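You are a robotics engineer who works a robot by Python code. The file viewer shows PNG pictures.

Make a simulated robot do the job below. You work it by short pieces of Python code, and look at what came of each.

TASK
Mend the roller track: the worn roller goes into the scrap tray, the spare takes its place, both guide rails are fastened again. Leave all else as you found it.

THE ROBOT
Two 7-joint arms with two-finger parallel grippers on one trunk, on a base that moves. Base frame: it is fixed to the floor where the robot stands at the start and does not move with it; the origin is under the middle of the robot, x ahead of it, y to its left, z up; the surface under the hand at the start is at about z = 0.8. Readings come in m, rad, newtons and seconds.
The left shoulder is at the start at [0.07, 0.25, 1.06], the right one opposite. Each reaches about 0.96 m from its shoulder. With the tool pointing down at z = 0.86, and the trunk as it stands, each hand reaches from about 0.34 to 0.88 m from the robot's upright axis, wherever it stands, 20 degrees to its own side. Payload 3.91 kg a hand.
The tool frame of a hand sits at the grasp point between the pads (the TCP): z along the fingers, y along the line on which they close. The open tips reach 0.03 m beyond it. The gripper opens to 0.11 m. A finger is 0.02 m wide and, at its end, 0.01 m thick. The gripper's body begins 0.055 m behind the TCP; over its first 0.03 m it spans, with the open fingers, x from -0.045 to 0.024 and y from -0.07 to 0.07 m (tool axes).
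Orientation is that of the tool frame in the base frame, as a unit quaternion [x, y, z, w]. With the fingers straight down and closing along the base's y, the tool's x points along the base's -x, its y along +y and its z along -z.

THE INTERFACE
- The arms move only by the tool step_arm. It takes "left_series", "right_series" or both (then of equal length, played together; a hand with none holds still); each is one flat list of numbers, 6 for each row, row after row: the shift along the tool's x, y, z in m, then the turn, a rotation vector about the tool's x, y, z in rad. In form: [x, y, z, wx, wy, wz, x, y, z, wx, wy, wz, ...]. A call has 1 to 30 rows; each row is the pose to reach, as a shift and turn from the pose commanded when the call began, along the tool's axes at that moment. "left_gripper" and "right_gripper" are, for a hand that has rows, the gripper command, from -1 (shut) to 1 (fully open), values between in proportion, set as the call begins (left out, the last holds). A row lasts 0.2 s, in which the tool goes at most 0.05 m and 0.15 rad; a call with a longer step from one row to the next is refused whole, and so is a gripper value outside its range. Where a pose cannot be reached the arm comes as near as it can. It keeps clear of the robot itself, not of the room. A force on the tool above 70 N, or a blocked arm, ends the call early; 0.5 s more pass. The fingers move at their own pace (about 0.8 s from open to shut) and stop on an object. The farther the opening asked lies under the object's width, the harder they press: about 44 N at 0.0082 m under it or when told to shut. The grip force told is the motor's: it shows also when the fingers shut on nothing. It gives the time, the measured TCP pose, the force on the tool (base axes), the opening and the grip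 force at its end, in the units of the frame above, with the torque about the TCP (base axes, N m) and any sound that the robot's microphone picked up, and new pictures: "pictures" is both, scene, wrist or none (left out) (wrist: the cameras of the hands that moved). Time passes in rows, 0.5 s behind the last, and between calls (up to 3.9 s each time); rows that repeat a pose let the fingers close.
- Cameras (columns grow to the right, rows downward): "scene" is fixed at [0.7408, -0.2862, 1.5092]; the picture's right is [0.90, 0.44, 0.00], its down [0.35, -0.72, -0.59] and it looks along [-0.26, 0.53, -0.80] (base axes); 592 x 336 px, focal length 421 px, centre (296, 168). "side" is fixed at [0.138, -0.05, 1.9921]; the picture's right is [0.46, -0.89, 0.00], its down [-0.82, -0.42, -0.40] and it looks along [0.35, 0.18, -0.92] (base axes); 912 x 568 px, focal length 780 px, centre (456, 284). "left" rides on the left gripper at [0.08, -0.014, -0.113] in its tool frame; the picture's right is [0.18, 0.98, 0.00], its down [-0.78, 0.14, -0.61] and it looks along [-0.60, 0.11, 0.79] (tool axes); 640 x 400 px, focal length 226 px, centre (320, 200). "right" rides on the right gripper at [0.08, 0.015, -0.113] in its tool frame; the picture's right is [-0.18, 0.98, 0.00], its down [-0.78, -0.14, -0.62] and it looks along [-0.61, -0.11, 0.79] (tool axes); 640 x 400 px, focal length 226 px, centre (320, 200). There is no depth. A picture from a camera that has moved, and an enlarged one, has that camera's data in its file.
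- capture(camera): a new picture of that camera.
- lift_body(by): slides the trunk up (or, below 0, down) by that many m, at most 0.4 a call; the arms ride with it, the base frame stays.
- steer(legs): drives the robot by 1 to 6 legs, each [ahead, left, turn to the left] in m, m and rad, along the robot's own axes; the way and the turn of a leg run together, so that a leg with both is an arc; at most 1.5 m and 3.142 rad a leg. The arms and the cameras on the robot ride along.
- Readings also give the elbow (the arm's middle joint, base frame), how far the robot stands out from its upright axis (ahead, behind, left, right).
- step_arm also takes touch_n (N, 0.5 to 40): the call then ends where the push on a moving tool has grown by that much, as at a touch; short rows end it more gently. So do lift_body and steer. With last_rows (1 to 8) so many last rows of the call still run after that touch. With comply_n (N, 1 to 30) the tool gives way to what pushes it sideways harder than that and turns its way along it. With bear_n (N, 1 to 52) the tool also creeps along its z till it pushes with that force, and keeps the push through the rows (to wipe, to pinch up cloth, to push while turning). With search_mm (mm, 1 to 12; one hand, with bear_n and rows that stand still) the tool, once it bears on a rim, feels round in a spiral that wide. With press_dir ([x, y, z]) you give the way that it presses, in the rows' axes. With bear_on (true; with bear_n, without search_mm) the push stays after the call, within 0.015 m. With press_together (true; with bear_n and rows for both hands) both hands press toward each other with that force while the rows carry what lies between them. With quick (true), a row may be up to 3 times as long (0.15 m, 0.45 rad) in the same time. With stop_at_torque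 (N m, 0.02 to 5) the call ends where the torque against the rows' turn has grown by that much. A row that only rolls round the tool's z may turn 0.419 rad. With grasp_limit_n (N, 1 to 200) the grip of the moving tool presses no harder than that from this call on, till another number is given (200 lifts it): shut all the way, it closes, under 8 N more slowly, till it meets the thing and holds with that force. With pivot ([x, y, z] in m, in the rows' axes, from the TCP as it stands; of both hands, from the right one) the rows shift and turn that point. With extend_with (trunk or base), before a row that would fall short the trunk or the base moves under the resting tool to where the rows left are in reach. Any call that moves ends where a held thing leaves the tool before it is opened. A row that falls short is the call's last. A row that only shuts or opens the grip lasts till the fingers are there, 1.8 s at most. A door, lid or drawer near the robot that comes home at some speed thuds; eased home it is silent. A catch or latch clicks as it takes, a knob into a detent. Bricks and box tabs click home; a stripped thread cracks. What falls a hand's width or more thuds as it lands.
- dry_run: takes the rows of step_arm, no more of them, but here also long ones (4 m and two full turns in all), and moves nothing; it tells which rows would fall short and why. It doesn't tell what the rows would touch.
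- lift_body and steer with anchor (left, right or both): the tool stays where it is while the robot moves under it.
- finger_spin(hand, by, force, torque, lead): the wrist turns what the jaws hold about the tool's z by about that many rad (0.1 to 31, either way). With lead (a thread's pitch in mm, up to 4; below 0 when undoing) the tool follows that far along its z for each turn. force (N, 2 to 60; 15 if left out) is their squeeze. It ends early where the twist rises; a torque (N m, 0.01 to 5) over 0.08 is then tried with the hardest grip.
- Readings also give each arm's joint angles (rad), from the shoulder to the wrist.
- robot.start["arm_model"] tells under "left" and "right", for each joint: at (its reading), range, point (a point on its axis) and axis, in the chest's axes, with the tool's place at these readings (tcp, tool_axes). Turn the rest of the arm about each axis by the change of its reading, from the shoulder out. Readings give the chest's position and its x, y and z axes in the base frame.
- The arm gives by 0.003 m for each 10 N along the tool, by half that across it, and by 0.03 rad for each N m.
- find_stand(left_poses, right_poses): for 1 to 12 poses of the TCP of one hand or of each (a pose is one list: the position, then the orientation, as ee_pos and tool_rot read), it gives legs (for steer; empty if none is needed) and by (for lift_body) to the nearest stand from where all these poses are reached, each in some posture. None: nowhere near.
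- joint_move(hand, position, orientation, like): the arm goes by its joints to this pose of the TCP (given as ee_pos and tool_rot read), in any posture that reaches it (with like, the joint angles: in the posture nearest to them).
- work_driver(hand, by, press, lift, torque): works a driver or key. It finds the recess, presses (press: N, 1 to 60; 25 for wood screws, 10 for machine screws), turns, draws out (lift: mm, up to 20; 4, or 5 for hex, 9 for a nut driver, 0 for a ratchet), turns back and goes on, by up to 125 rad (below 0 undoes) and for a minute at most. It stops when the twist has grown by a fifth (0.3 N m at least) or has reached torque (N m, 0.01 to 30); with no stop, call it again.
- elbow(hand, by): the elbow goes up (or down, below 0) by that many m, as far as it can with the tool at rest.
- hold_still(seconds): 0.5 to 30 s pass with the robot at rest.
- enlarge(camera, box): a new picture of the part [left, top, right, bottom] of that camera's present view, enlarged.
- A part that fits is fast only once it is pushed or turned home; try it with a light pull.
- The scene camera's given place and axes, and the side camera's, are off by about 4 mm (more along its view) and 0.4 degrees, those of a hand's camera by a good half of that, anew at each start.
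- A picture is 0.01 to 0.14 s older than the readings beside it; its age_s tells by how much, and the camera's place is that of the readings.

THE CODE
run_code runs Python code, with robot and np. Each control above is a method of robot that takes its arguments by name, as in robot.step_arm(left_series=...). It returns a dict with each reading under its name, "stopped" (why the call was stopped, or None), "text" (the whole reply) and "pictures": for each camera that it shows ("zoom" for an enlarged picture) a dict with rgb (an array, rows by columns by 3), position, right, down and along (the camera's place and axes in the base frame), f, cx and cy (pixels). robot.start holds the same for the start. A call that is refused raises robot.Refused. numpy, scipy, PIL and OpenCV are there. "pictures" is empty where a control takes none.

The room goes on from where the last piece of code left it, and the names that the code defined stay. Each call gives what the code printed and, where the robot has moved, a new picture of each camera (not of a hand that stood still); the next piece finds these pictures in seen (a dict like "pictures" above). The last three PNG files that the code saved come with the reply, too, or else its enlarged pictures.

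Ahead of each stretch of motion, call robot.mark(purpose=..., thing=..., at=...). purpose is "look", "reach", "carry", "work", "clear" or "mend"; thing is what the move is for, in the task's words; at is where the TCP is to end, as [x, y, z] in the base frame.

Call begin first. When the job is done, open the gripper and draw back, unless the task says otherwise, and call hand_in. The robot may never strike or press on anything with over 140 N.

Request:
begin()

```text
The code runs in /workdir/runs/start0.
clock: 0.0
left_ee_pos: [0.4759, 0.4613, 0.9385]
left_tool_rot: [0.0, 1.0, 0.001, 0.0]
left_contact_force: [0.3, 0.8, 0.0]
left_ft_torque: [0.0, -0.03, 0.01]
left_finger_gap: 0.1098
left_grasp_force: 0.0
left_joint angles: [1.323, -0.354, 1.096, 1.97, -1.489, -2.012, -1.541]
left_elbow: [0.4414, 0.1286, 0.9734]
right_ee_pos: [0.5998, -0.0436, 1.023]
right_tool_rot: [0.0, 1.0, 0.0, 0.0]
right_contact_force: [-1.2, 0.5, 0.2]
right_ft_torque: [0.0, 0.0, 0.04]
right_finger_gap: 0.11
right_grasp_force: 0.2
right_joint angles: [1.595, 0.318, -1.192, 1.524, -1.569, 1.957, -1.932]
right_elbow: [0.4563, -0.3568, 1.0788]
trunk travel left (down, up): [-0.495, 0.445]
robot x, y, heading: [-0.0017, 0.0027, -0.002]
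stands out: [0.651, 0.29, 0.532, 0.437]
chest position: [0.0046, -0.001, 1.0594]
chest axes: [[1.0, 0.0, -0.0044], [0.0, 1.0, -0.0002], [0.0044, 0.0002, 1.0]]
at 0 s; pictures: scene, right, left, side
```

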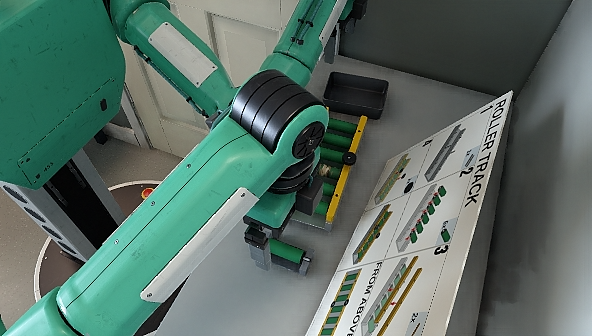

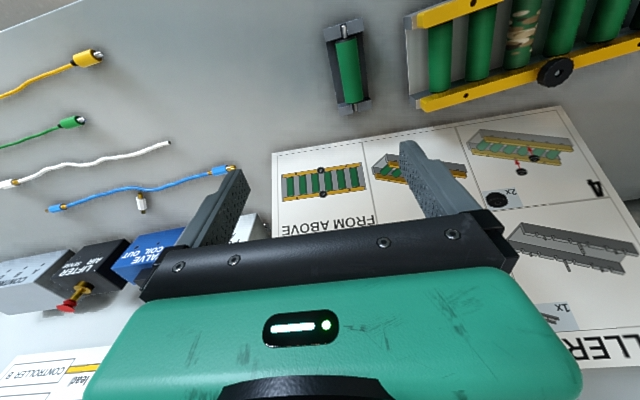

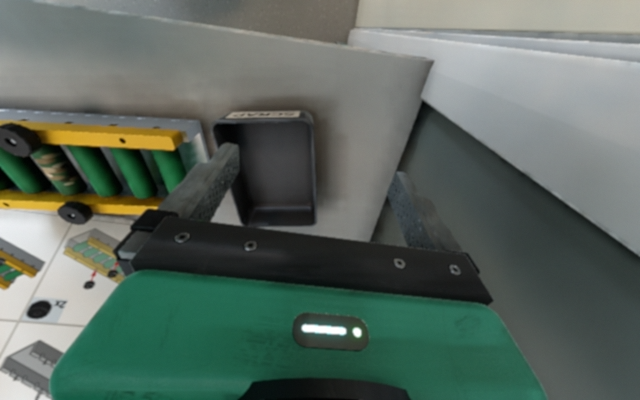

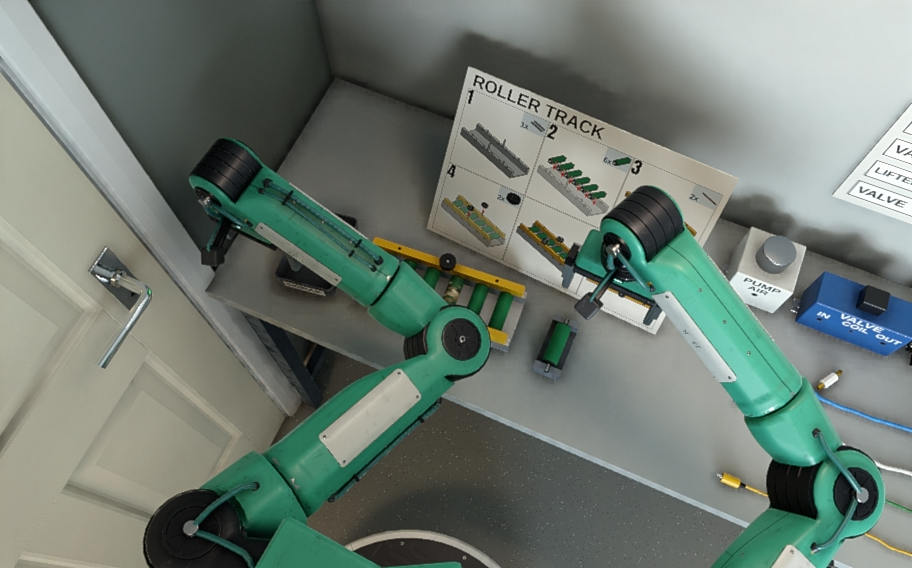

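```python
from PIL import Image
import json
def sv(p,name,s=1):
    im=Image.fromarray(p['rgb'])
    if s!=1: im=im.resize((int(im.width*s),int(im.height*s)),Image.LANCZOS)
    im.save(name)
print(robot.start.keys())
print(robot.start['arm_model'])
for k,p in robot.start['pictures'].items():
    print(k,{a:b for a,b in p.items() if a!='rgb'})
r=robot.enlarge(camera='side',box=[420,60,750,340]); sv(r['pictures']['zoom'],'a.png'); print(r['pictures']['zoom']['rgb'].shape,{a:b for a,b in r['pictures']['zoom'].items() if a!='rgb'})
r=robot.enlarge(camera='scene',box=[300,80,520,336]); sv(r['pictures']['zoom'],'b.png')
r=robot.enlarge(camera='right',box=[260,90,640,300]); sv(r['pictures']['zoom'],'c.png')
```

```text
dict_keys(['stopped', 'text', 'clock', 'left_ee_pos', 'left_tool_rot', 'left_contact_force', 'left_ft_torque', 'left_finger_gap', 'left_grasp_force', 'left_joint angles', 'left_elbow', 'right_ee_pos', 'right_tool_rot', 'right_contact_force', 'right_ft_torque', 'right_finger_gap', 'right_grasp_force', 'right_joint angles', 'right_elbow', 'trunk travel left (down, up)', 'robot x, y, heading', 'stands out', 'chest position', 'chest axes', 'pictures', 'arm_model'])
{'left': {'at': [1.32226, -0.35448, 1.09659, 1.97013, -1.48929, -2.01254, -1.5406], 'range': [[-1.15192, 2.96706], [-0.40143, 2.56563], [-2.56563, 2.56563], [0.03491, 2.51327], [-2.86234, 2.86234], [-2.00713, 2.00713], [-3.00197, 3.00197]], 'point': [[0.0653, 0.1742, 0.0007], [0.0653, 0.2498, 0.0007], [0.1745, 0.2082, -0.0265], [0.4375, 0.1277, -0.0826], [0.4603, 0.2348, -0.0333], [0.4664, 0.4621, 0.0743], [0.4668, 0.4621, 0.0193]], 'axis': [[0.0, -1.0, -0.0002], [0.2417, -0.0002, 0.9704], [-0.91, 0.3471, 0.2267], [0.0612, -0.4283, 0.9015], [-0.024, -0.9036, -0.4277], [0.9995, -0.0303, 0.008], [-0.0081, 0.0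, 1.0]], 'slides': [False, False, False, False, False, False, False], 'tcp': [0.4679, 0.4621, -0.1157], 'tool_axes': [[-1.0, 0.0001, -0.0081], [0.0001, 1.0, 0.0], [0.0081, 0.0, -1.0]]}, 'right': {'at': [1.59506, 0.31713, -1.19154, 1.5228, -1.56888, 1.95721, -1.93156], 'range': [[-1.15192, 2.96706], [-0.40143, 2.56563], [-2.56563, 2.56563], [0.03491, 2.51327], [-2.86234, 2.86234], [-2.00713, 2.00713], [-3.00197, 3.00197]], 'point': [[0.0653, -0.1746, 0.0006], [0.0653, -0.2502, 0.0006], [0.1793, -0.2876, 0.0039], [0.4508, -0.3573, 0.019], [0.5079, -0.2617, 0.0641], [0.5894, -0.0437, 0.1596], [0.5898, -0.0437, 0.1046]], 'axis': [[0.0, -1.0, -0.0002], [0.0287, 0.0002, -0.9996], [0.9498, -0.3118, 0.0272], [-0.1421, -0.3519, 0.9252], [0.3241, 0.8666, 0.3794], [-0.9356, 0.3531, -0.0073], [0.0078, 0.0, -1.0]], 'slides': [False, False, False, False, False, False, False], 'tcp': [0.5909, -0.0437, -0.0304], 'tool_axes': [[-1.0, 0.0001, -0.0078], [0.0001, 1.0, 0.0], [0.0078, 0.0, -1.0]]}}
scene {'position': array([ 0.7408, -0.2862,  1.5092]), 'right': array([0.8979, 0.4401, 0.    ]), 'down': array([ 0.3542, -0.7226, -0.5936]), 'along': array([-0.2613,  0.533 , -0.8048]), 'f': 420.9, 'cx': 296.0, 'cy': 168.0, 'age_s': 0.08}
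right {'position': array([ 0.5204, -0.0284,  1.1372]), 'right': array([ 0.178 ,  0.9841, -0.0019]), 'down': array([ 0.7761, -0.1392,  0.615 ]), 'along': array([ 0.605 , -0.111 , -0.7885]), 'f': 226.0, 'cx': 320.0, 'cy': 200.0, 'age_s': 0.043}
left {'position': array([0.3979, 0.4477, 1.0517]), 'right': array([-1.770e-01,  9.842e-01, -1.000e-04]), 'down': array([0.7771, 0.1397, 0.6137]), 'along': array([ 0.604 ,  0.1085, -0.7895]), 'f': 226.0, 'cx': 320.0, 'cy': 200.0, 'age_s': 0.052}
side {'position': array([ 0.138 , -0.05  ,  1.9921]), 'right': array([ 0.4575, -0.8892,  0.    ]), 'down': array([-0.8153, -0.4195, -0.399 ]), 'along': array([ 0.3548,  0.1826, -0.9169]), 'f': 780.3, 'cx': 456.0, 'cy': 284.0, 'age_s': 0.121}
(568, 912, 3) {'position': array([ 0.138 , -0.05  ,  1.9921]), 'right': array([ 0.4575, -0.8892,  0.    ]), 'down': array([-0.8153, -0.4195, -0.399 ]), 'along': array([ 0.3548,  0.1826, -0.9169]), 'f': 1582.9, 'cx': 194.3, 'cy': 454.4, 'age_s': 0.121}
at 0 s; pictures: a.png, b.png, c.png
```

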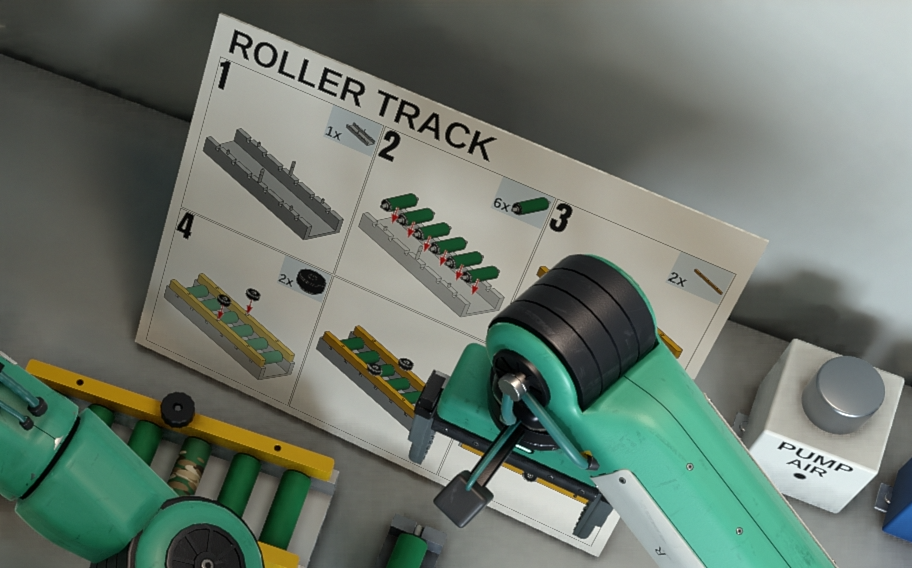

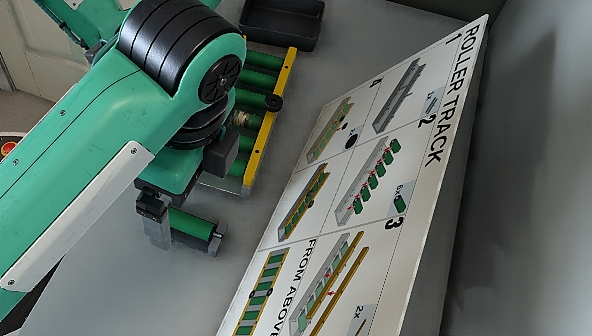

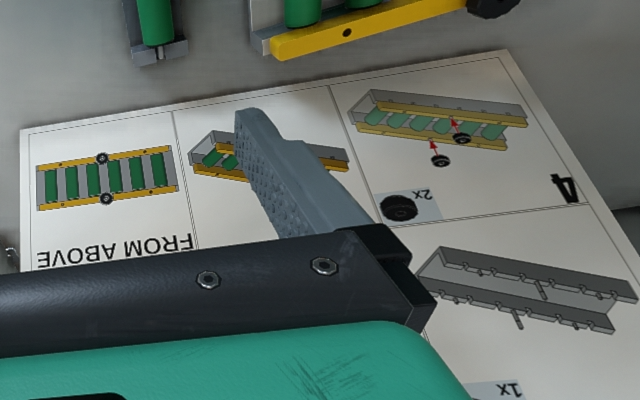

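```python
def zoom(cam,box,name,s=1):
    r=robot.enlarge(camera=cam,box=box); p=r['pictures']['zoom']; sv(p,name,s); return p
z1=zoom('side',[450,110,570,185],'a.png')
z2=zoom('scene',[350,245,450,336],'b.png',1.5)
z3=zoom('side',[430,180,550,255],'c.png')
```

```text
at 0 s; pictures: a.png, b.png, c.png
```

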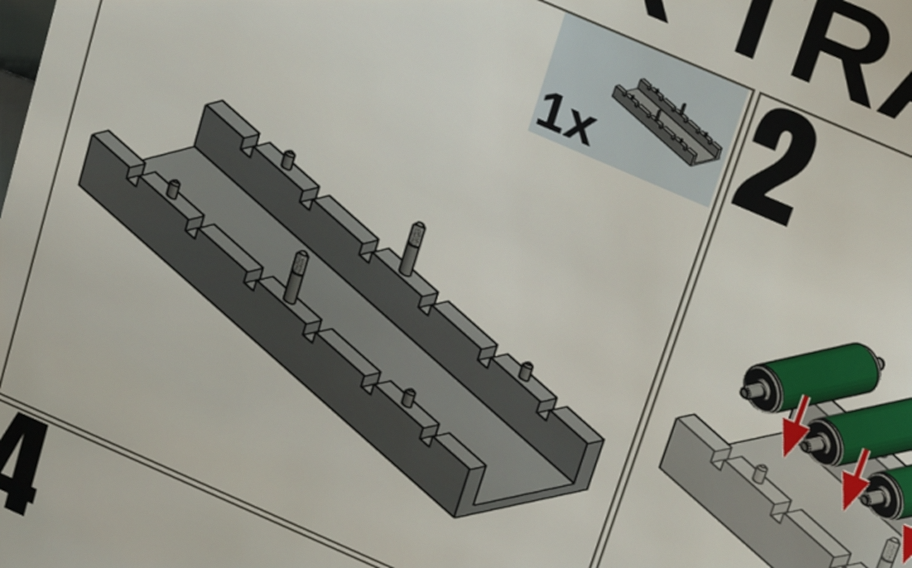

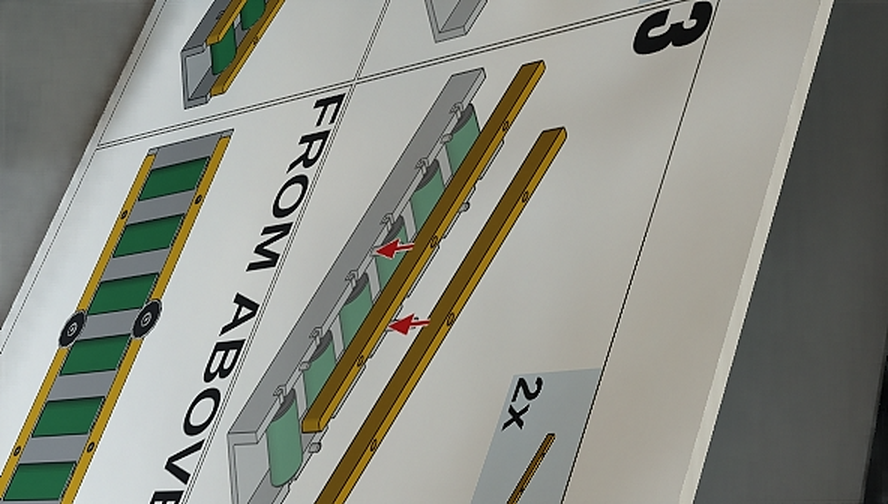

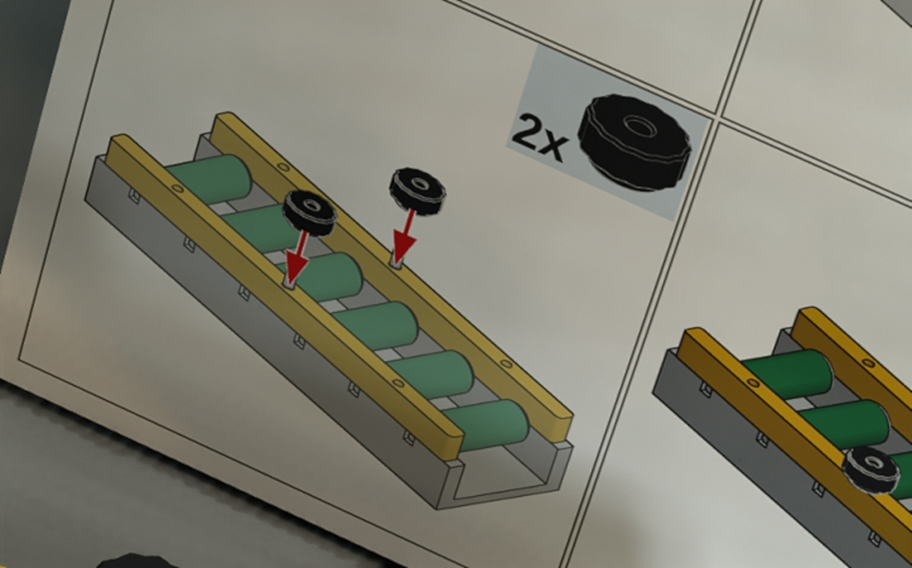

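```python
z4=zoom('right',[400,0,640,150],'a.png',1.5)
z5=zoom('left',[0,90,240,240],'b.png',1.5)
z6=zoom('side',[360,220,590,390],'c.png')
```

```text
at 0 s; pictures: a.png, b.png, c.png
```

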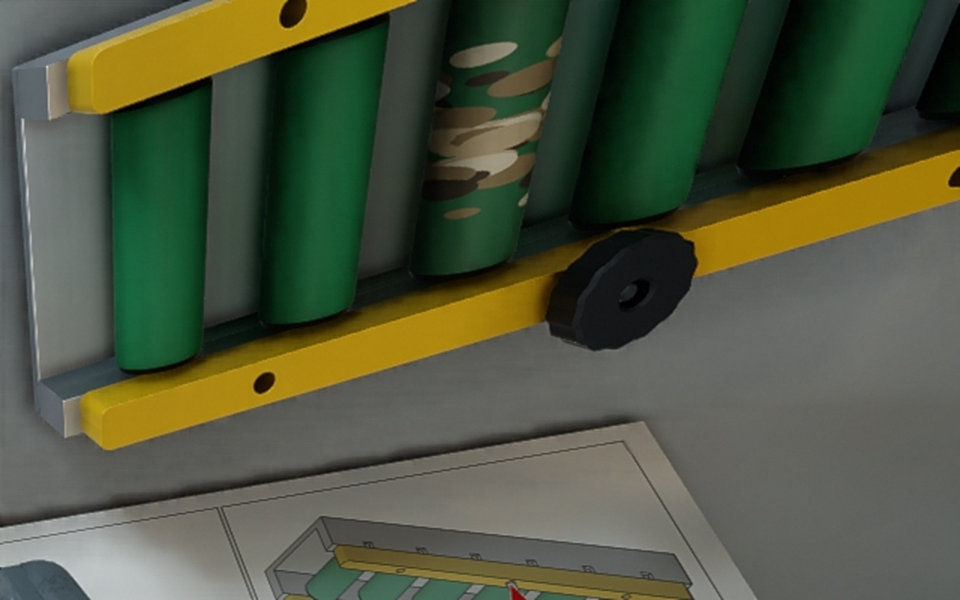

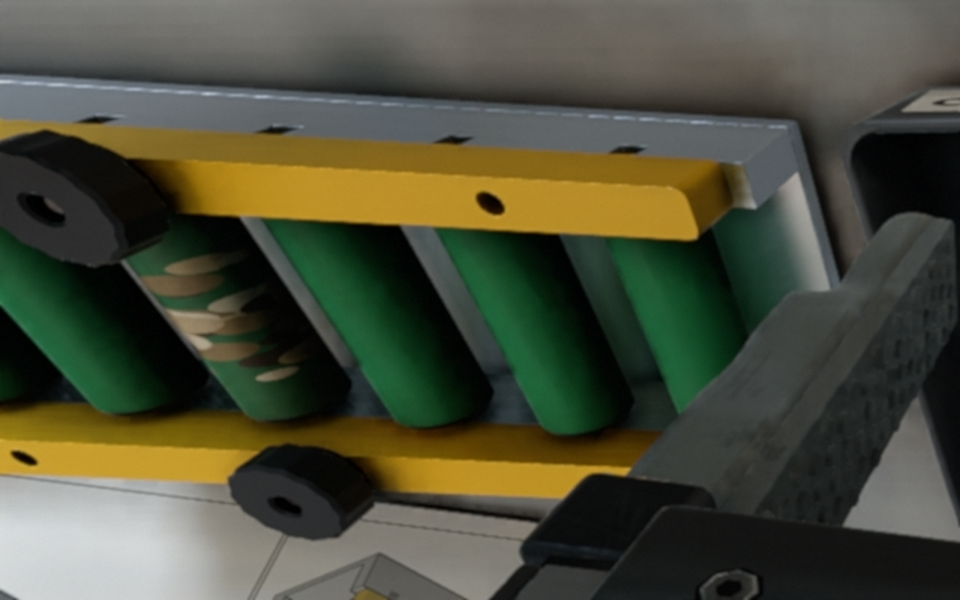

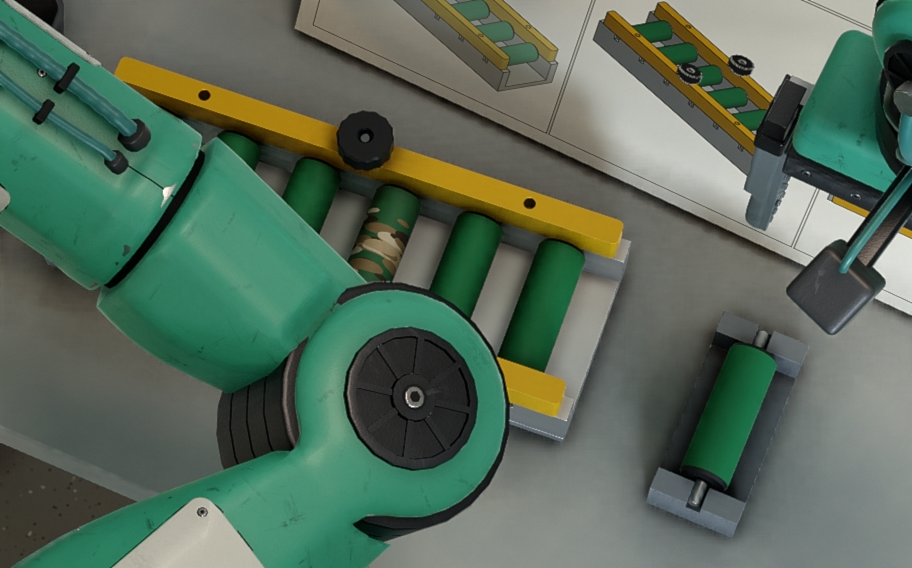

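```python
def ray(p,u,v):
    d=np.array(p['along'])+np.array(p['right'])*(u-p['cx'])/p['f']+np.array(p['down'])*(v-p['cy'])/p['f']
    return np.array(p['position']),d/np.linalg.norm(d)
def tri(*obs):
    A=np.zeros((3,3));b=np.zeros(3);rs=[]
    for p,u,v in obs:
        o,d=ray(p,u,v);M=np.eye(3)-np.outer(d,d);A+=M;b+=M@o;rs.append((o,M))
    x=np.linalg.solve(A,b)
    return x.round(4),[round(float(np.linalg.norm(M@(x-o))),4) for o,M in rs]
def onz(p,u,v,z):
    o,d=ray(p,u,v);return (o+d*(z-o[2])/d[2]).round(4)
def proj(p,X):
    d=np.array(X)-p['position'];w=d@p['along']
    return np.array([p['cx']+p['f']*(d@p['right'])/w,p['cy']+p['f']*(d@p['down'])/w])
print('far hole lo',tri((z6,529,203),(z4,264/1.5,383/1.5),(z5,24/1.5,458/1.5)))
print('far nut',tri((z6,365,134),(z4,635/1.5,294/1.5),(z5,283/1.5,504/1.5)))
z7=zoom('scene',[290,100,400,240],'a.png',2)
z8=zoom('scene',[240,215,340,285],'b.png',2)
z9=zoom('right',[290,10,450,120],'c.png',1.5)
```

```text
far hole lo (array([0.6165, 0.1252, 0.8527]), [0.0043, 0.0022, 0.003])
far nut (array([0.6059, 0.208 , 0.8679]), [0.0038, 0.002, 0.0028])
at 0 s; pictures: a.png, b.png, c.png
```

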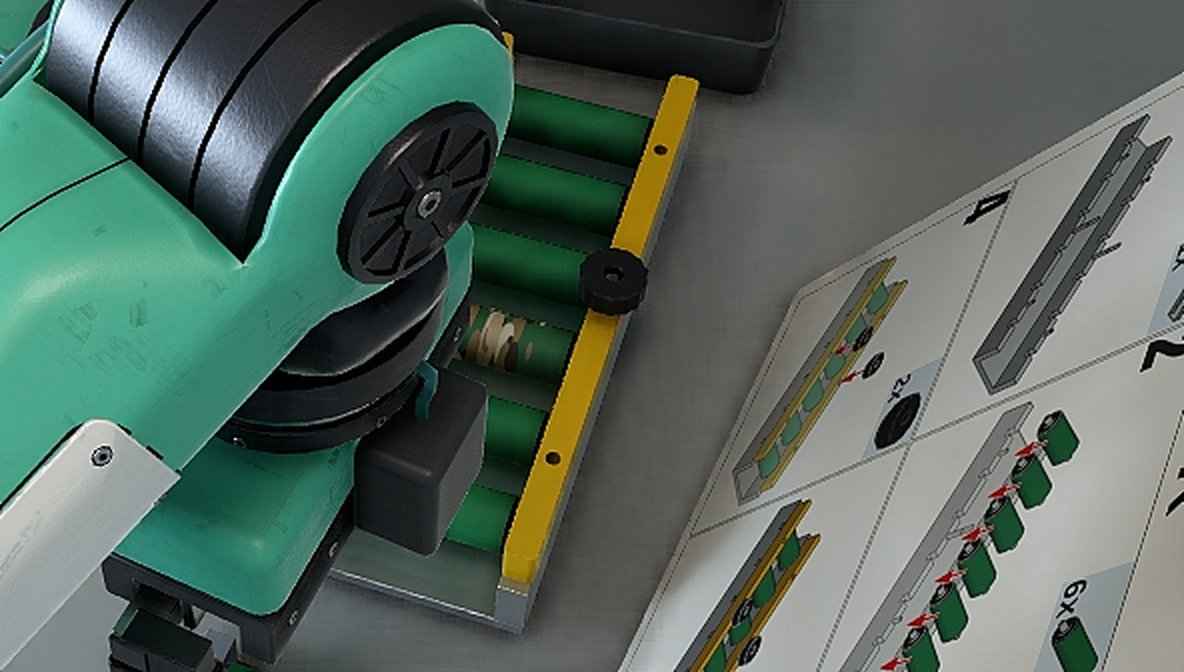

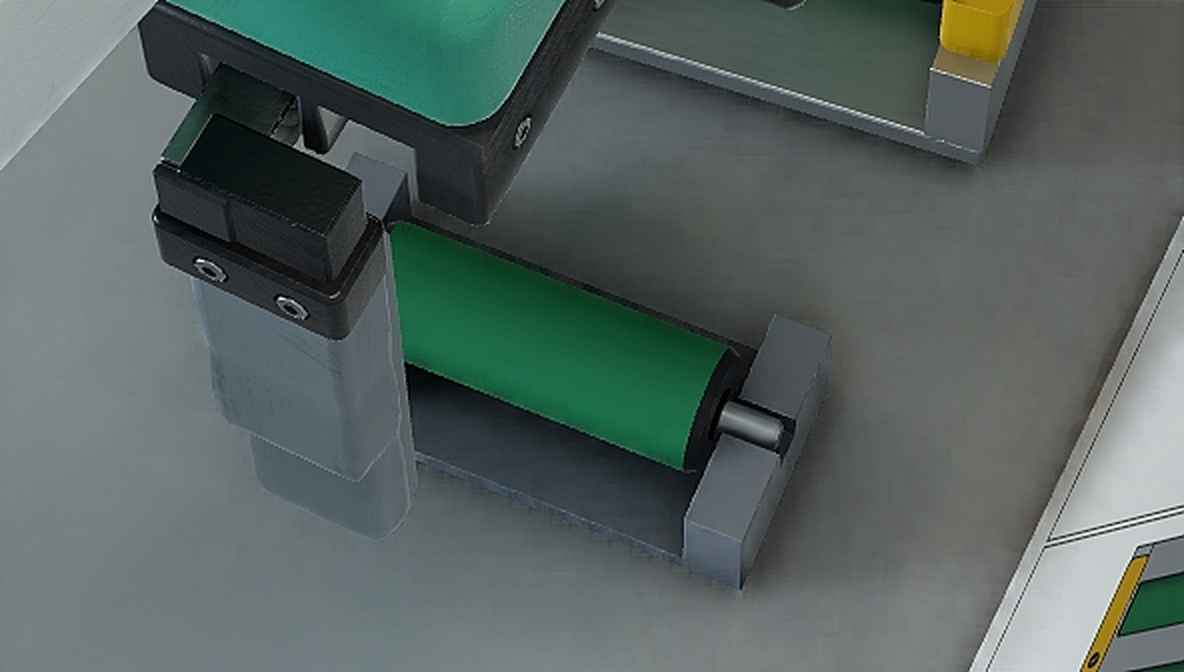

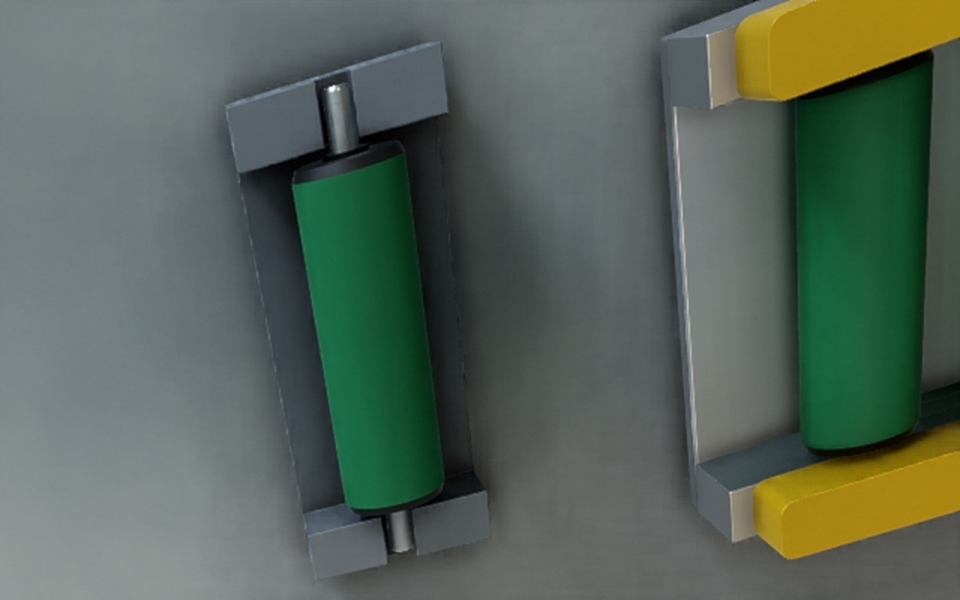

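```python
import cv2
from scipy.spatial.transform import Rotation as Rot
from scipy.optimize import least_squares
S0=robot.start['pictures']
print('A',tri((z6,529,203),(z4,264/1.5,383/1.5),(z5,24/1.5,458/1.5),(z7,553/2,458/2)))
print('B',tri((z6,204,95),(z7,330,74.5)))
print('C',tri((z6,365,134),(z4,635/1.5,294/1.5),(z5,283/1.5,504/1.5),(z7,615/2,273/2)))
print('board TL',tri((S0['side'],468,67),(S0['scene'],512,91)))
print('board BL',tri((S0['side'],427,228),(S0['scene'],388,160),(S0['right'],559,106)))
print('holder far lo top',tri((z6,810,343),(z8,742/2,543/2),(z9,315/1.5,580/1.5)))
print('holder far hi top',tri((z6,724,311),(z8,832/2,338/2),(z9,490/1.5,538/1.5)))
print('frame far lo bottom',tri((z8,979/2,164/2),(z9,697/1.5,508/1.5)))
def ortho(p,z,x0,x1,y0,y1,res,grid=0.05):
    # image: up=+x, left=+y
    xs=np.arange(x1,x0,-res);ys=np.arange(y1,y0,-res)
    X,Y=np.meshgrid(xs,ys,indexing='ij')
    D=np.stack([X,Y,np.full_like(X,z)],-1)-p['position']
    w=D@p['along'];u=p['cx']+p['f']*(D@p['right'])/w-0.5;v=p['cy']+p['f']*(D@p['down'])/w-0.5
    im=cv2.remap(p['rgb'],u.astype(np.float32),v.astype(np.float32),cv2.INTER_CUBIC)
    if grid:
        for g in np.arange(np.ceil(x0/grid)*grid,x1,grid):
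            r=int(round((x1-g)/res));cv2.line(im,(0,r),(im.shape[1],r),(255,0,0),1);cv2.putText(im,'%.2f'%g,(0,r-2),0,0.4,(255,255,0))
        for g in np.arange(np.ceil(y0/grid)*grid,y1,grid):
            c=int(round((y1-g)/res));cv2.line(im,(c,0),(c,im.shape[0]),(255,0,0),1);cv2.putText(im,'%.2f'%g,(c+1,10),0,0.4,(255,255,0))
    return im
Image.fromarray(ortho(S0['side'],0.8,0.3,0.95,-0.45,0.7,0.001,0.1)).save('a.png')
Image.fromarray(ortho(S0['left'],0.8,0.3,0.95,-0.45,0.7,0.001,0.1)).save('b.png')
```

```text
A (array([0.6187, 0.1256, 0.851 ]), [0.0053, 0.0034, 0.0018, 0.0043])
B (array([0.5994, 0.2929, 0.8459]), [0.0046, 0.0046])
C (array([0.6085, 0.2086, 0.8662]), [0.0049, 0.0039, 0.0013, 0.0053])
board TL (array([0.824 , 0.2832, 1.06  ]), [0.0047, 0.0047])
board BL (array([0.6723, 0.2838, 0.8026]), [0.0054, 0.0051, 0.0034])
holder far lo top (array([ 0.627 , -0.0216,  0.8137]), [0.0041, 0.0029, 0.0017])
holder far hi top (array([0.6243, 0.0227, 0.8128]), [0.0049, 0.003, 0.0023])
frame far lo bottom (array([0.6332, 0.083 , 0.7902]), [0.0006, 0.0006])
at 0 s; pictures: a.png, b.png
```

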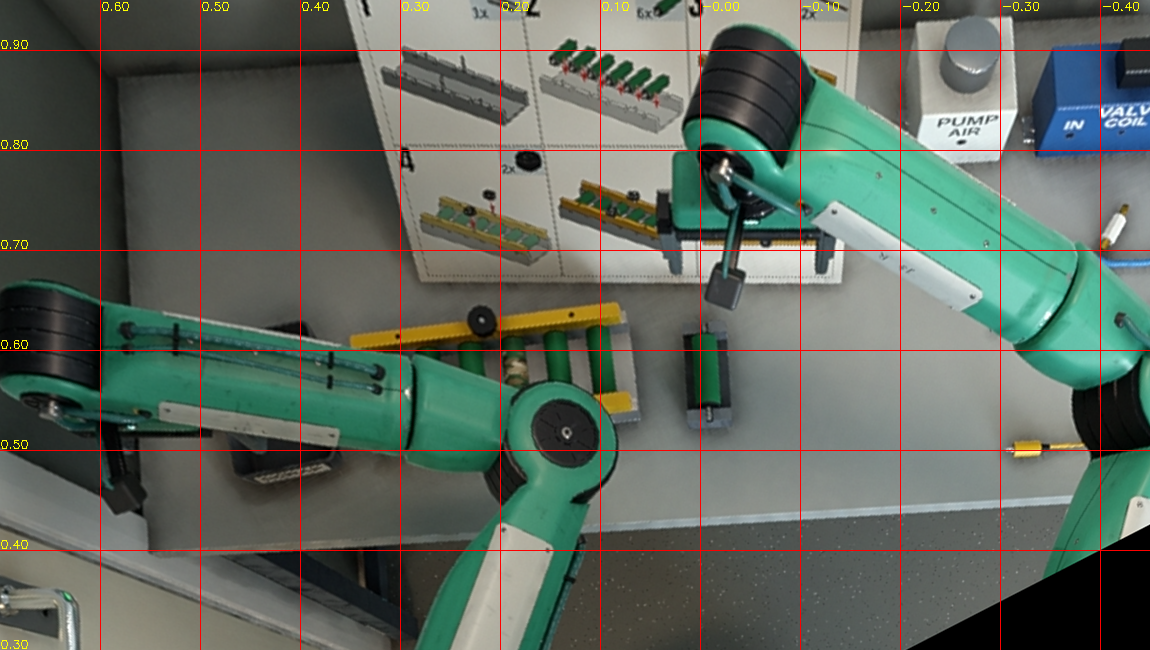

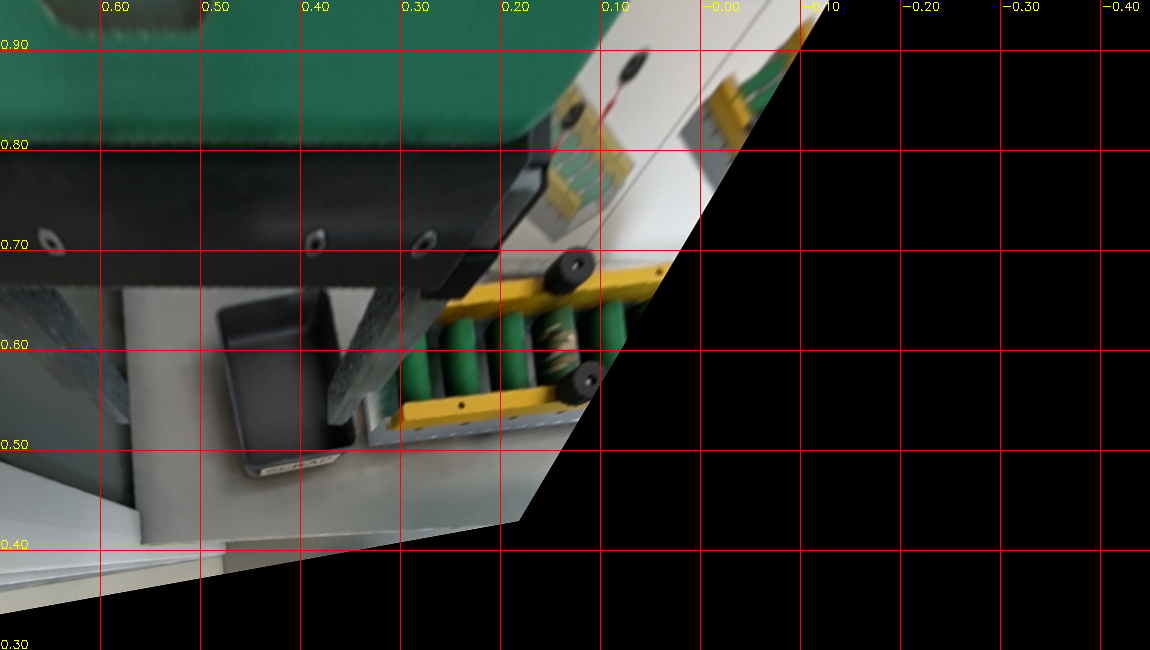

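```python
AM=robot.start['arm_model']
last=dict(robot.start)
def fk(hand,q,st=None,full=False):
    st=st or last
    m=AM[hand];R=np.eye(3);t=np.zeros(3);pts=[]
    for i in range(7):
        p=np.array(m['point'][i]);a=np.array(m['axis'][i]);a=a/np.linalg.norm(a)
        pts.append(R@p+t)
        Ri=Rot.from_rotvec(a*(q[i]-m['at'][i])).as_matrix()
        t=t+R@(p-Ri@p);R=R@Ri
    tcp=R@np.array(m['tcp'])+t;Rt=R@np.array(m['tool_axes']).T
    C=np.array(st['chest axes']).T;c=np.array(st['chest position'])
    if full: return C@tcp+c,C@Rt,[C@p+c for p in pts]
    return C@tcp+c,C@Rt
def Rdown(yaw_deg):
    return Rot.from_euler('z',yaw_deg,degrees=True).as_matrix()@np.diag([-1.,1,-1])
def ik(hand,P,R,q0,elb=None,st=None):
    rg=np.array(AM[hand]['range'])
    def f(q):
        p,r,pts=fk(hand,q,st,True)
        e=[(p-P)*10,Rot.from_matrix(r@R.T).as_rotvec()*3]
        e.append((pts[3]-elb)*0.1 if elb is not None else (q-q0)*0.01)
        return np.concatenate(e)
    s=least_squares(f,np.clip(q0,rg[:,0]+1e-3,rg[:,1]-1e-3),bounds=(rg[:,0],rg[:,1]))
    return s.x,np.abs(s.fun[:6]).max()
np.set_printoptions(precision=4,suppress=True,linewidth=160)
for h in ('left','right'):
    print(fk(h,last[h+'_joint angles'],full=True))
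q0=np.array(last['left_joint angles'])
for P in ([0.50,0.43,0.98],[0.52,0.42,1.0]):
    q1,e=ik('left',np.array(P),Rdown(0),np.array([2.4,0.2,0,1.9,0,-1,-1.5]),elb=np.array([0.26,0.25,1.4]));print(q1,e)
    q1,e=ik('left',np.array(P),Rdown(0),q0+np.array([1,0.3,1.5,0,-1,1,0]),elb=np.array([0.26,0.25,1.4]));print(q1,e)
    for s in np.linspace(0,1,6):
        p,r,pts=fk('left',q0+(q1-q0)*s,full=True);print(s,p,r[:,2],r[:,1],pts[3],pts[5])
print(robot.dry_run(left_series=[-0.08,-0.25,-0.03,0,0,0])['text'])
print(robot.dry_run(right_series=[0.1,0.24,0.12,0,0,0])['text'])
```

```text
(array([0.4721, 0.4614, 0.9421]), array([[-1.    ,  0.0004,  0.0049],
       [ 0.0004,  1.    ,  0.001 ],
       [-0.0049,  0.001 , -1.    ]]), [array([0.0699, 0.1732, 1.0598]), array([0.0699, 0.2488, 1.0598]), array([0.179 , 0.2072, 1.0322]), array([0.4419, 0.1269, 0.9751]), array([0.4648, 0.2339, 1.0244]), array([0.4712, 0.4612, 1.1321]), array([0.4715, 0.4613, 1.0771])])
(array([ 0.5952, -0.045 ,  1.0262]), array([[-1.    , -0.0005,  0.0038],
       [-0.0005,  1.    , -0.0006],
       [-0.0038, -0.0006, -1.    ]]), [array([ 0.0699, -0.1756,  1.0597]), array([ 0.0699, -0.2512,  1.0598]), array([ 0.1839, -0.2887,  1.0626]), array([ 0.4554, -0.3586,  1.0765]), array([ 0.5127, -0.263 ,  1.1212]), array([ 0.5945, -0.0449,  1.2162]), array([ 0.5947, -0.0449,  1.1612])])
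[ 2.6115  1.1281 -2.5656  1.9049 -1.2109  1.45   -2.5942] 0.0003782764804249883
[ 2.6118 -0.0773  2.5656  1.9051 -2.6917 -0.8655 -0.7851] 2.8876877559702585e-05
0.0 [0.4721 0.4614 0.9421] [ 0.0049  0.001  -1.    ] [0.0004 1.     0.001 ] [0.4419 0.1269 0.9751] [0.4712 0.4612 1.1321]
0.2 [0.4293 0.5047 0.9408] [-0.0733 -0.0531 -0.9959] [-0.288   0.9572 -0.0299] [0.4579 0.1499 1.0673] [0.4433 0.5148 1.1301]
0.4 [0.4022 0.5137 0.9298] [-0.1594 -0.1332 -0.9782] [-0.4109  0.9099 -0.0569] [0.4495 0.1718 1.1616] [0.4325 0.539  1.1157]
0.6000000000000001 [0.4034 0.5007 0.9232] [-0.2165 -0.1631 -0.9626] [-0.3808  0.922  -0.0706] [0.4168 0.1921 1.2518] [0.4446 0.5317 1.1061]
0.8 [0.4375 0.4737 0.9345] [-0.1869 -0.1062 -0.9767] [-0.2259  0.9721 -0.0625] [0.3614 0.2111 1.3318] [0.4731 0.4939 1.1201]
1.0 [0.5  0.43 0.98] [ 0. -0. -1.] [ 0.  1. -0.] [0.2863 0.2288 1.3962] [0.5  0.43 1.17]
[ 2.6051  1.0392 -2.5656  1.8399 -1.14    1.4304 -2.6177] 0.0003274392754948341
[ 2.6053 -0.1109  2.5656  1.8402 -2.682  -0.9393 -0.7517] 4.17841594280155e-05
0.0 [0.4721 0.4614 0.9421] [ 0.0049  0.001  -1.    ] [0.0004 1.     0.001 ] [0.4419 0.1269 0.9751] [0.4712 0.4612 1.1321]
0.2 [0.4358 0.4999 0.9408] [-0.0745 -0.0653 -0.9951] [-0.2765  0.9601 -0.0423] [0.4573 0.1473 1.0667] [0.45   0.5123 1.1299]
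0.4 [0.4156 0.5067 0.9324] [-0.1583 -0.1467 -0.9765] [-0.3928  0.9167 -0.074 ] [0.4487 0.1665 1.1603] [0.4457 0.5345 1.118 ]
0.6000000000000001 [0.4223 0.4927 0.9305] [-0.213  -0.172  -0.9618] [-0.3619  0.9282 -0.0859] [0.4164 0.1841 1.2498] [0.4628 0.5254 1.1132]
0.8 [0.4591 0.4649 0.9479] [-0.1826 -0.1105 -0.977 ] [-0.213   0.9745 -0.0704] [0.362  0.2004 1.3295] [0.4938 0.4859 1.1335]
1.0 [0.52 0.42 1.  ] [ 0. -0. -1.] [ 0.  1. -0.] [0.288  0.2154 1.394 ] [0.52 0.42 1.19]
left hand would fall short: row 1 (row 1: joint 2, 6 at its end (1 is at the shoulder); short by 0.24 m and 0.0 rad; another posture of the arm reaches the last pose; with extend_with the robot looks for a place from which the rows are in reach)
right hand would fall short: row 1 (row 1: the arm would meet the other arm; short by 0.085 m and 0.0 rad; the last pose is in reach with the trunk moved by -0.25 m; with extend_with the robot looks for a place from which the rows are in reach)
at 0 s; pictures: scene, side
```

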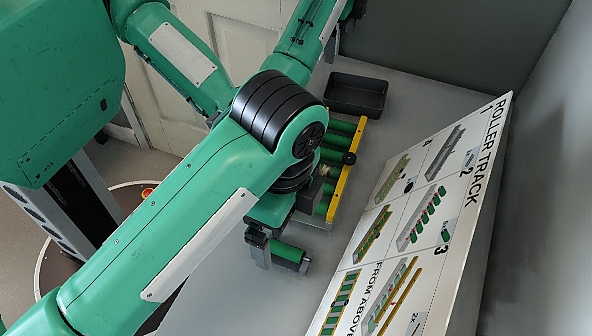

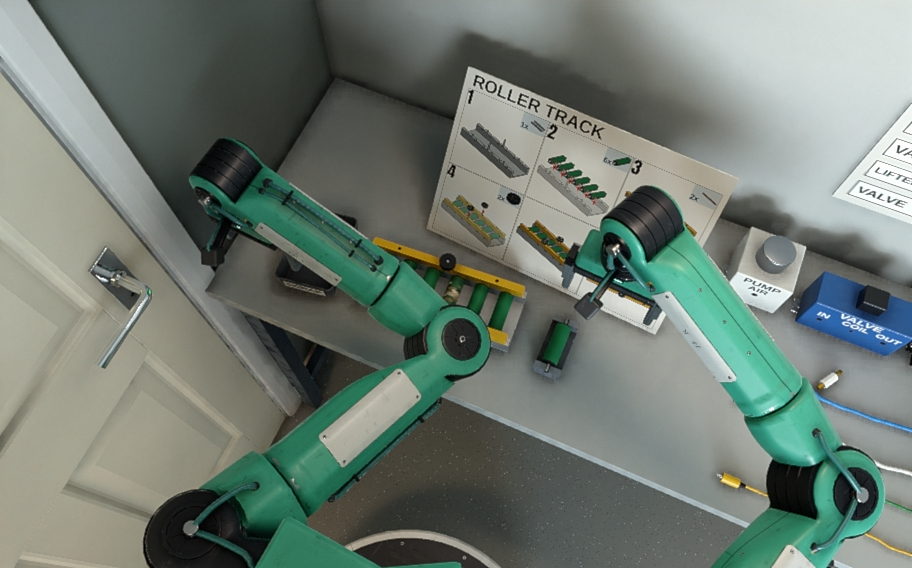

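```python
def upd(r):
    for k,v in r.items():
        if k not in('pictures',): last[k]=v
    return r
robot.mark(purpose='reach',thing='thumb nut of the guide rail',at=[0.476,0.461,0.9385])
r=upd(robot.lift_body(by=0.3,anchor='left'));print(r['text'])
```

```text
clock: 1.7
left_ee_pos: [0.4769, 0.4616, 0.9382]
left_tool_rot: [0.0, 1.0, 0.001, -0.001]
left_contact_force: [-0.7, -0.5, 0.3]
left_ft_torque: [0.0, -0.03, 0.01]
left_finger_gap: 0.1098
left_grasp_force: 0.0
left_joint angles: [1.223, -0.386, 1.176, 1.986, -1.363, -1.929, -1.497]
left_elbow: [0.4266, 0.1153, 1.0061]
left hand out of reach, approached as far as the arm can: row 1
right_ee_pos: [0.6004, -0.0433, 1.0908]
right_tool_rot: [0.0, 1.0, 0.0, 0.0]
right_contact_force: [-0.4, -0.4, 0.1]
right_ft_torque: [-0.01, 0.03, -0.01]
right_finger_gap: 0.11
right_grasp_force: 0.1
right_joint angles: [1.597, 0.318, -1.192, 1.52, -1.567, 1.958, -1.932]
right_elbow: [0.4553, -0.355, 1.142]
trunk travel left (down, up): [-0.562, 0.378]
robot x, y, heading: [-0.0017, 0.0027, -0.002]
stands out: [0.652, 0.29, 0.532, 0.437]
chest position: [0.0051, -0.0006, 1.126]
chest axes: [[1.0, 0.0, -0.0044], [0.0, 1.0, -0.0002], [0.0044, 0.0002, 1.0]]
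at 2 s; pictures: scene, right, side
```

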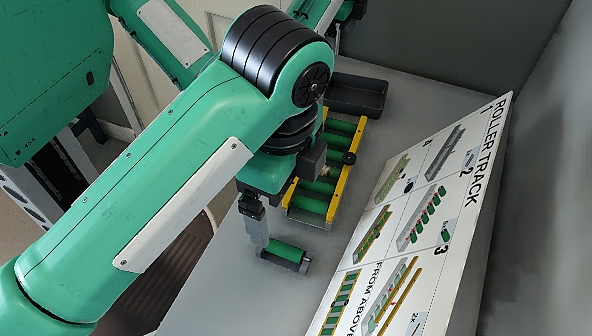

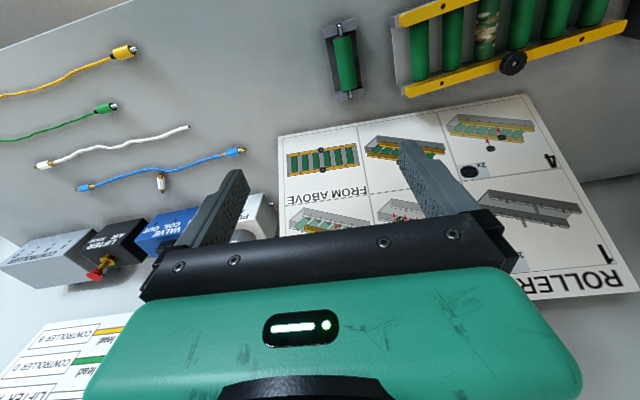

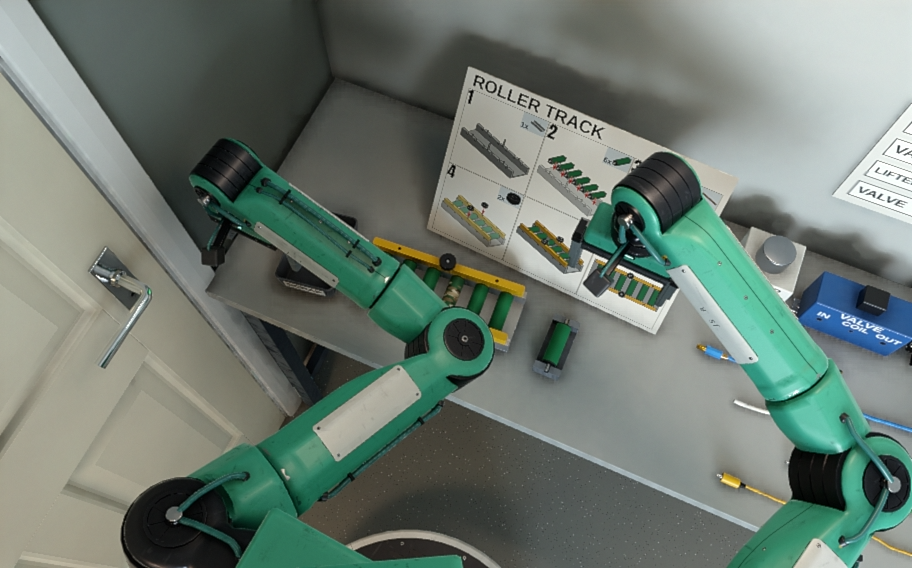

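```python
st=dict(last);st['chest position']=list(np.array(last['chest position'])+[0,0,0.28])
q0=np.array(last['left_joint angles'])
for P in ([0.52,0.195,0.96],[0.6,0.208,0.96]):
    q1,e=ik('left',np.array(P),Rdown(7),np.array([0.3,0.1,0,1.5,0,-1.7,0]),elb=np.array([0.2,0.3,1.0]),st=st);print(q1,e)
    for s in np.linspace(0,1,6):
        p,r,pts=fk('left',q0+(q1-q0)*s,st=st,full=True);print(round(s,1),p,r[:,2],r[:,1],pts[3],pts[5])
for P,yaw in (([0.51,0.195,0.885],7),([0.46,0.2,0.83],-83),([0.46,0.2,0.93],-83),([0.57,0.0,0.84],3),([0.53,0.41,0.93],7),([0.47,0.05,0.83],7)):
    q1,e=ik('left',np.array(P),Rdown(yaw),np.array([0.3,0.1,0,1.5,0,-1.7,0]),elb=np.array([0.2,0.3,1.0]),st=st);print(P,q1,round(e,4),fk('left',q1,st,True)[2][3])
for P,yaw in (([0.51,0.195,0.868],-83),([0.51,0.195,0.868],97),([0.56,0.18,0.84],7)):
    q1,e=ik('right',np.array(P),Rdown(yaw),np.array(last['right_joint angles']),st=st);print(P,q1,round(e,4),fk('right',q1,st,True)[2][3])
```

```text
[ 0.2474  0.1354 -0.2673  1.7654  0.2081 -1.9645  0.4333] 5.1144281565385086e-06
0.0 [0.4731 0.4613 1.2205] [ 0.0025 -0.001  -1.    ] [-0.0007  1.     -0.001 ] [0.4279 0.1157 1.285 ] [0.4727 0.4615 1.4105]
0.2 [0.5281 0.4876 1.2423] [ 0.1772  0.2122 -0.9611] [-0.1903  0.9655  0.1781] [0.4096 0.1529 1.2165] [0.4945 0.4473 1.4249]
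0.4 [0.586  0.4629 1.2418] [ 0.3153  0.3034 -0.8992] [-0.2587  0.9391  0.2261] [0.3743 0.1897 1.1524] [0.5261 0.4053 1.4127]
0.6 [0.6257 0.3908 1.193 ] [ 0.375   0.2566 -0.8909] [-0.2206  0.958   0.1831] [0.3235 0.2261 1.0968] [0.5545 0.342  1.3623]
0.8 [0.6134 0.2916 1.0906] [ 0.2838  0.1254 -0.9507] [-0.1441  0.9857  0.087 ] [0.2597 0.2621 1.0537] [0.5595 0.2677 1.2713]
1.0 [0.52  0.195 0.96 ] [-0.  0. -1.] [-0.1219  0.9925  0.    ] [0.1863 0.298  1.0262] [0.52  0.195 1.15 ]
[ 0.4206  0.0946 -0.2173  1.5047  0.1826 -1.8958  0.3432] 6.694091067793728e-05
0.0 [0.4731 0.4613 1.2205] [ 0.0025 -0.001  -1.    ] [-0.0007  1.     -0.001 ] [0.4279 0.1157 1.285 ] [0.4727 0.4615 1.4105]
0.2 [0.5476 0.4825 1.2467] [ 0.1854  0.1949 -0.9632] [-0.1364  0.9757  0.1712] [0.4152 0.1499 1.2286] [0.5124 0.4455 1.4297]
0.4 [0.6199 0.4538 1.2477] [ 0.3214  0.2648 -0.9092] [-0.1802  0.9597  0.2158] [0.3902 0.1836 1.1744] [0.5589 0.4034 1.4204]
0.6 [0.6703 0.3827 1.1991] [ 0.3666  0.2131 -0.9057] [-0.1456  0.9746  0.1704] [0.3536 0.2169 1.1251] [0.6007 0.3421 1.3712]
0.8 [0.6711 0.2915 1.0964] [ 0.2661  0.0993 -0.9589] [-0.0987  0.9923  0.0753] [0.3067 0.2498 1.083 ] [0.6206 0.2725 1.2785]
1.0 [0.6   0.208 0.96 ] [ 0. -0. -1.] [-0.1219  0.9925 -0.    ] [0.251  0.2827 1.0505] [0.6   0.208 1.15 ]
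[0.51, 0.195, 0.885] [ 0.1824  0.1594 -0.3069  1.6467  0.2091 -1.7712  0.4433] 0.0 [0.161  0.3067 1.0205]
[0.46, 0.2, 0.83] [ 0.0594  0.2161 -0.3553  1.655   0.2235 -1.6342 -1.0834] 0.0001 [0.1124 0.3282 1.016 ]
[0.46, 0.2, 0.93] [ 0.0894  0.1873 -0.2896  1.8833  0.217  -1.9092 -1.0979] 0.0001 [0.1247 0.3181 1.0156]
[0.57, 0.0, 0.84] [ 0.4948 -0.0416 -0.7125  1.1225  0.2867 -1.5351  0.7046] 0.0001 [0.2733 0.2195 1.0624]
[0.53, 0.41, 0.93] [ 0.2573  0.1022  0.3117  1.6025  0.0165 -1.8785 -0.2   ] 0.0 [0.1899 0.2961 1.027 ]
[0.47, 0.05, 0.83] [ 0.2756  0.1502 -0.7664  1.502   0.2969 -1.6015  0.8619] 0.0 [0.1925 0.2953 1.0278]
[0.51, 0.195, 0.868] [ 0.8727 -0.2591 -1.5161  0.8613 -2.2463  1.32   -0.5033] 0.0 [ 0.3634 -0.129   1.1619]
[0.51, 0.195, 0.868] [ 1.4119 -0.4014 -2.4803  1.1854 -1.6039  0.6913 -3.002 ] 0.4682 [ 0.4268 -0.0832  1.3333]
[0.56, 0.18, 0.84] [ 0.9435 -0.3512 -1.6609  0.5393 -2.0157  1.1517 -2.2497] 0.0001 [ 0.3679 -0.0945  1.1884]
at 2 s; pictures: none, as the robot has not moved
```

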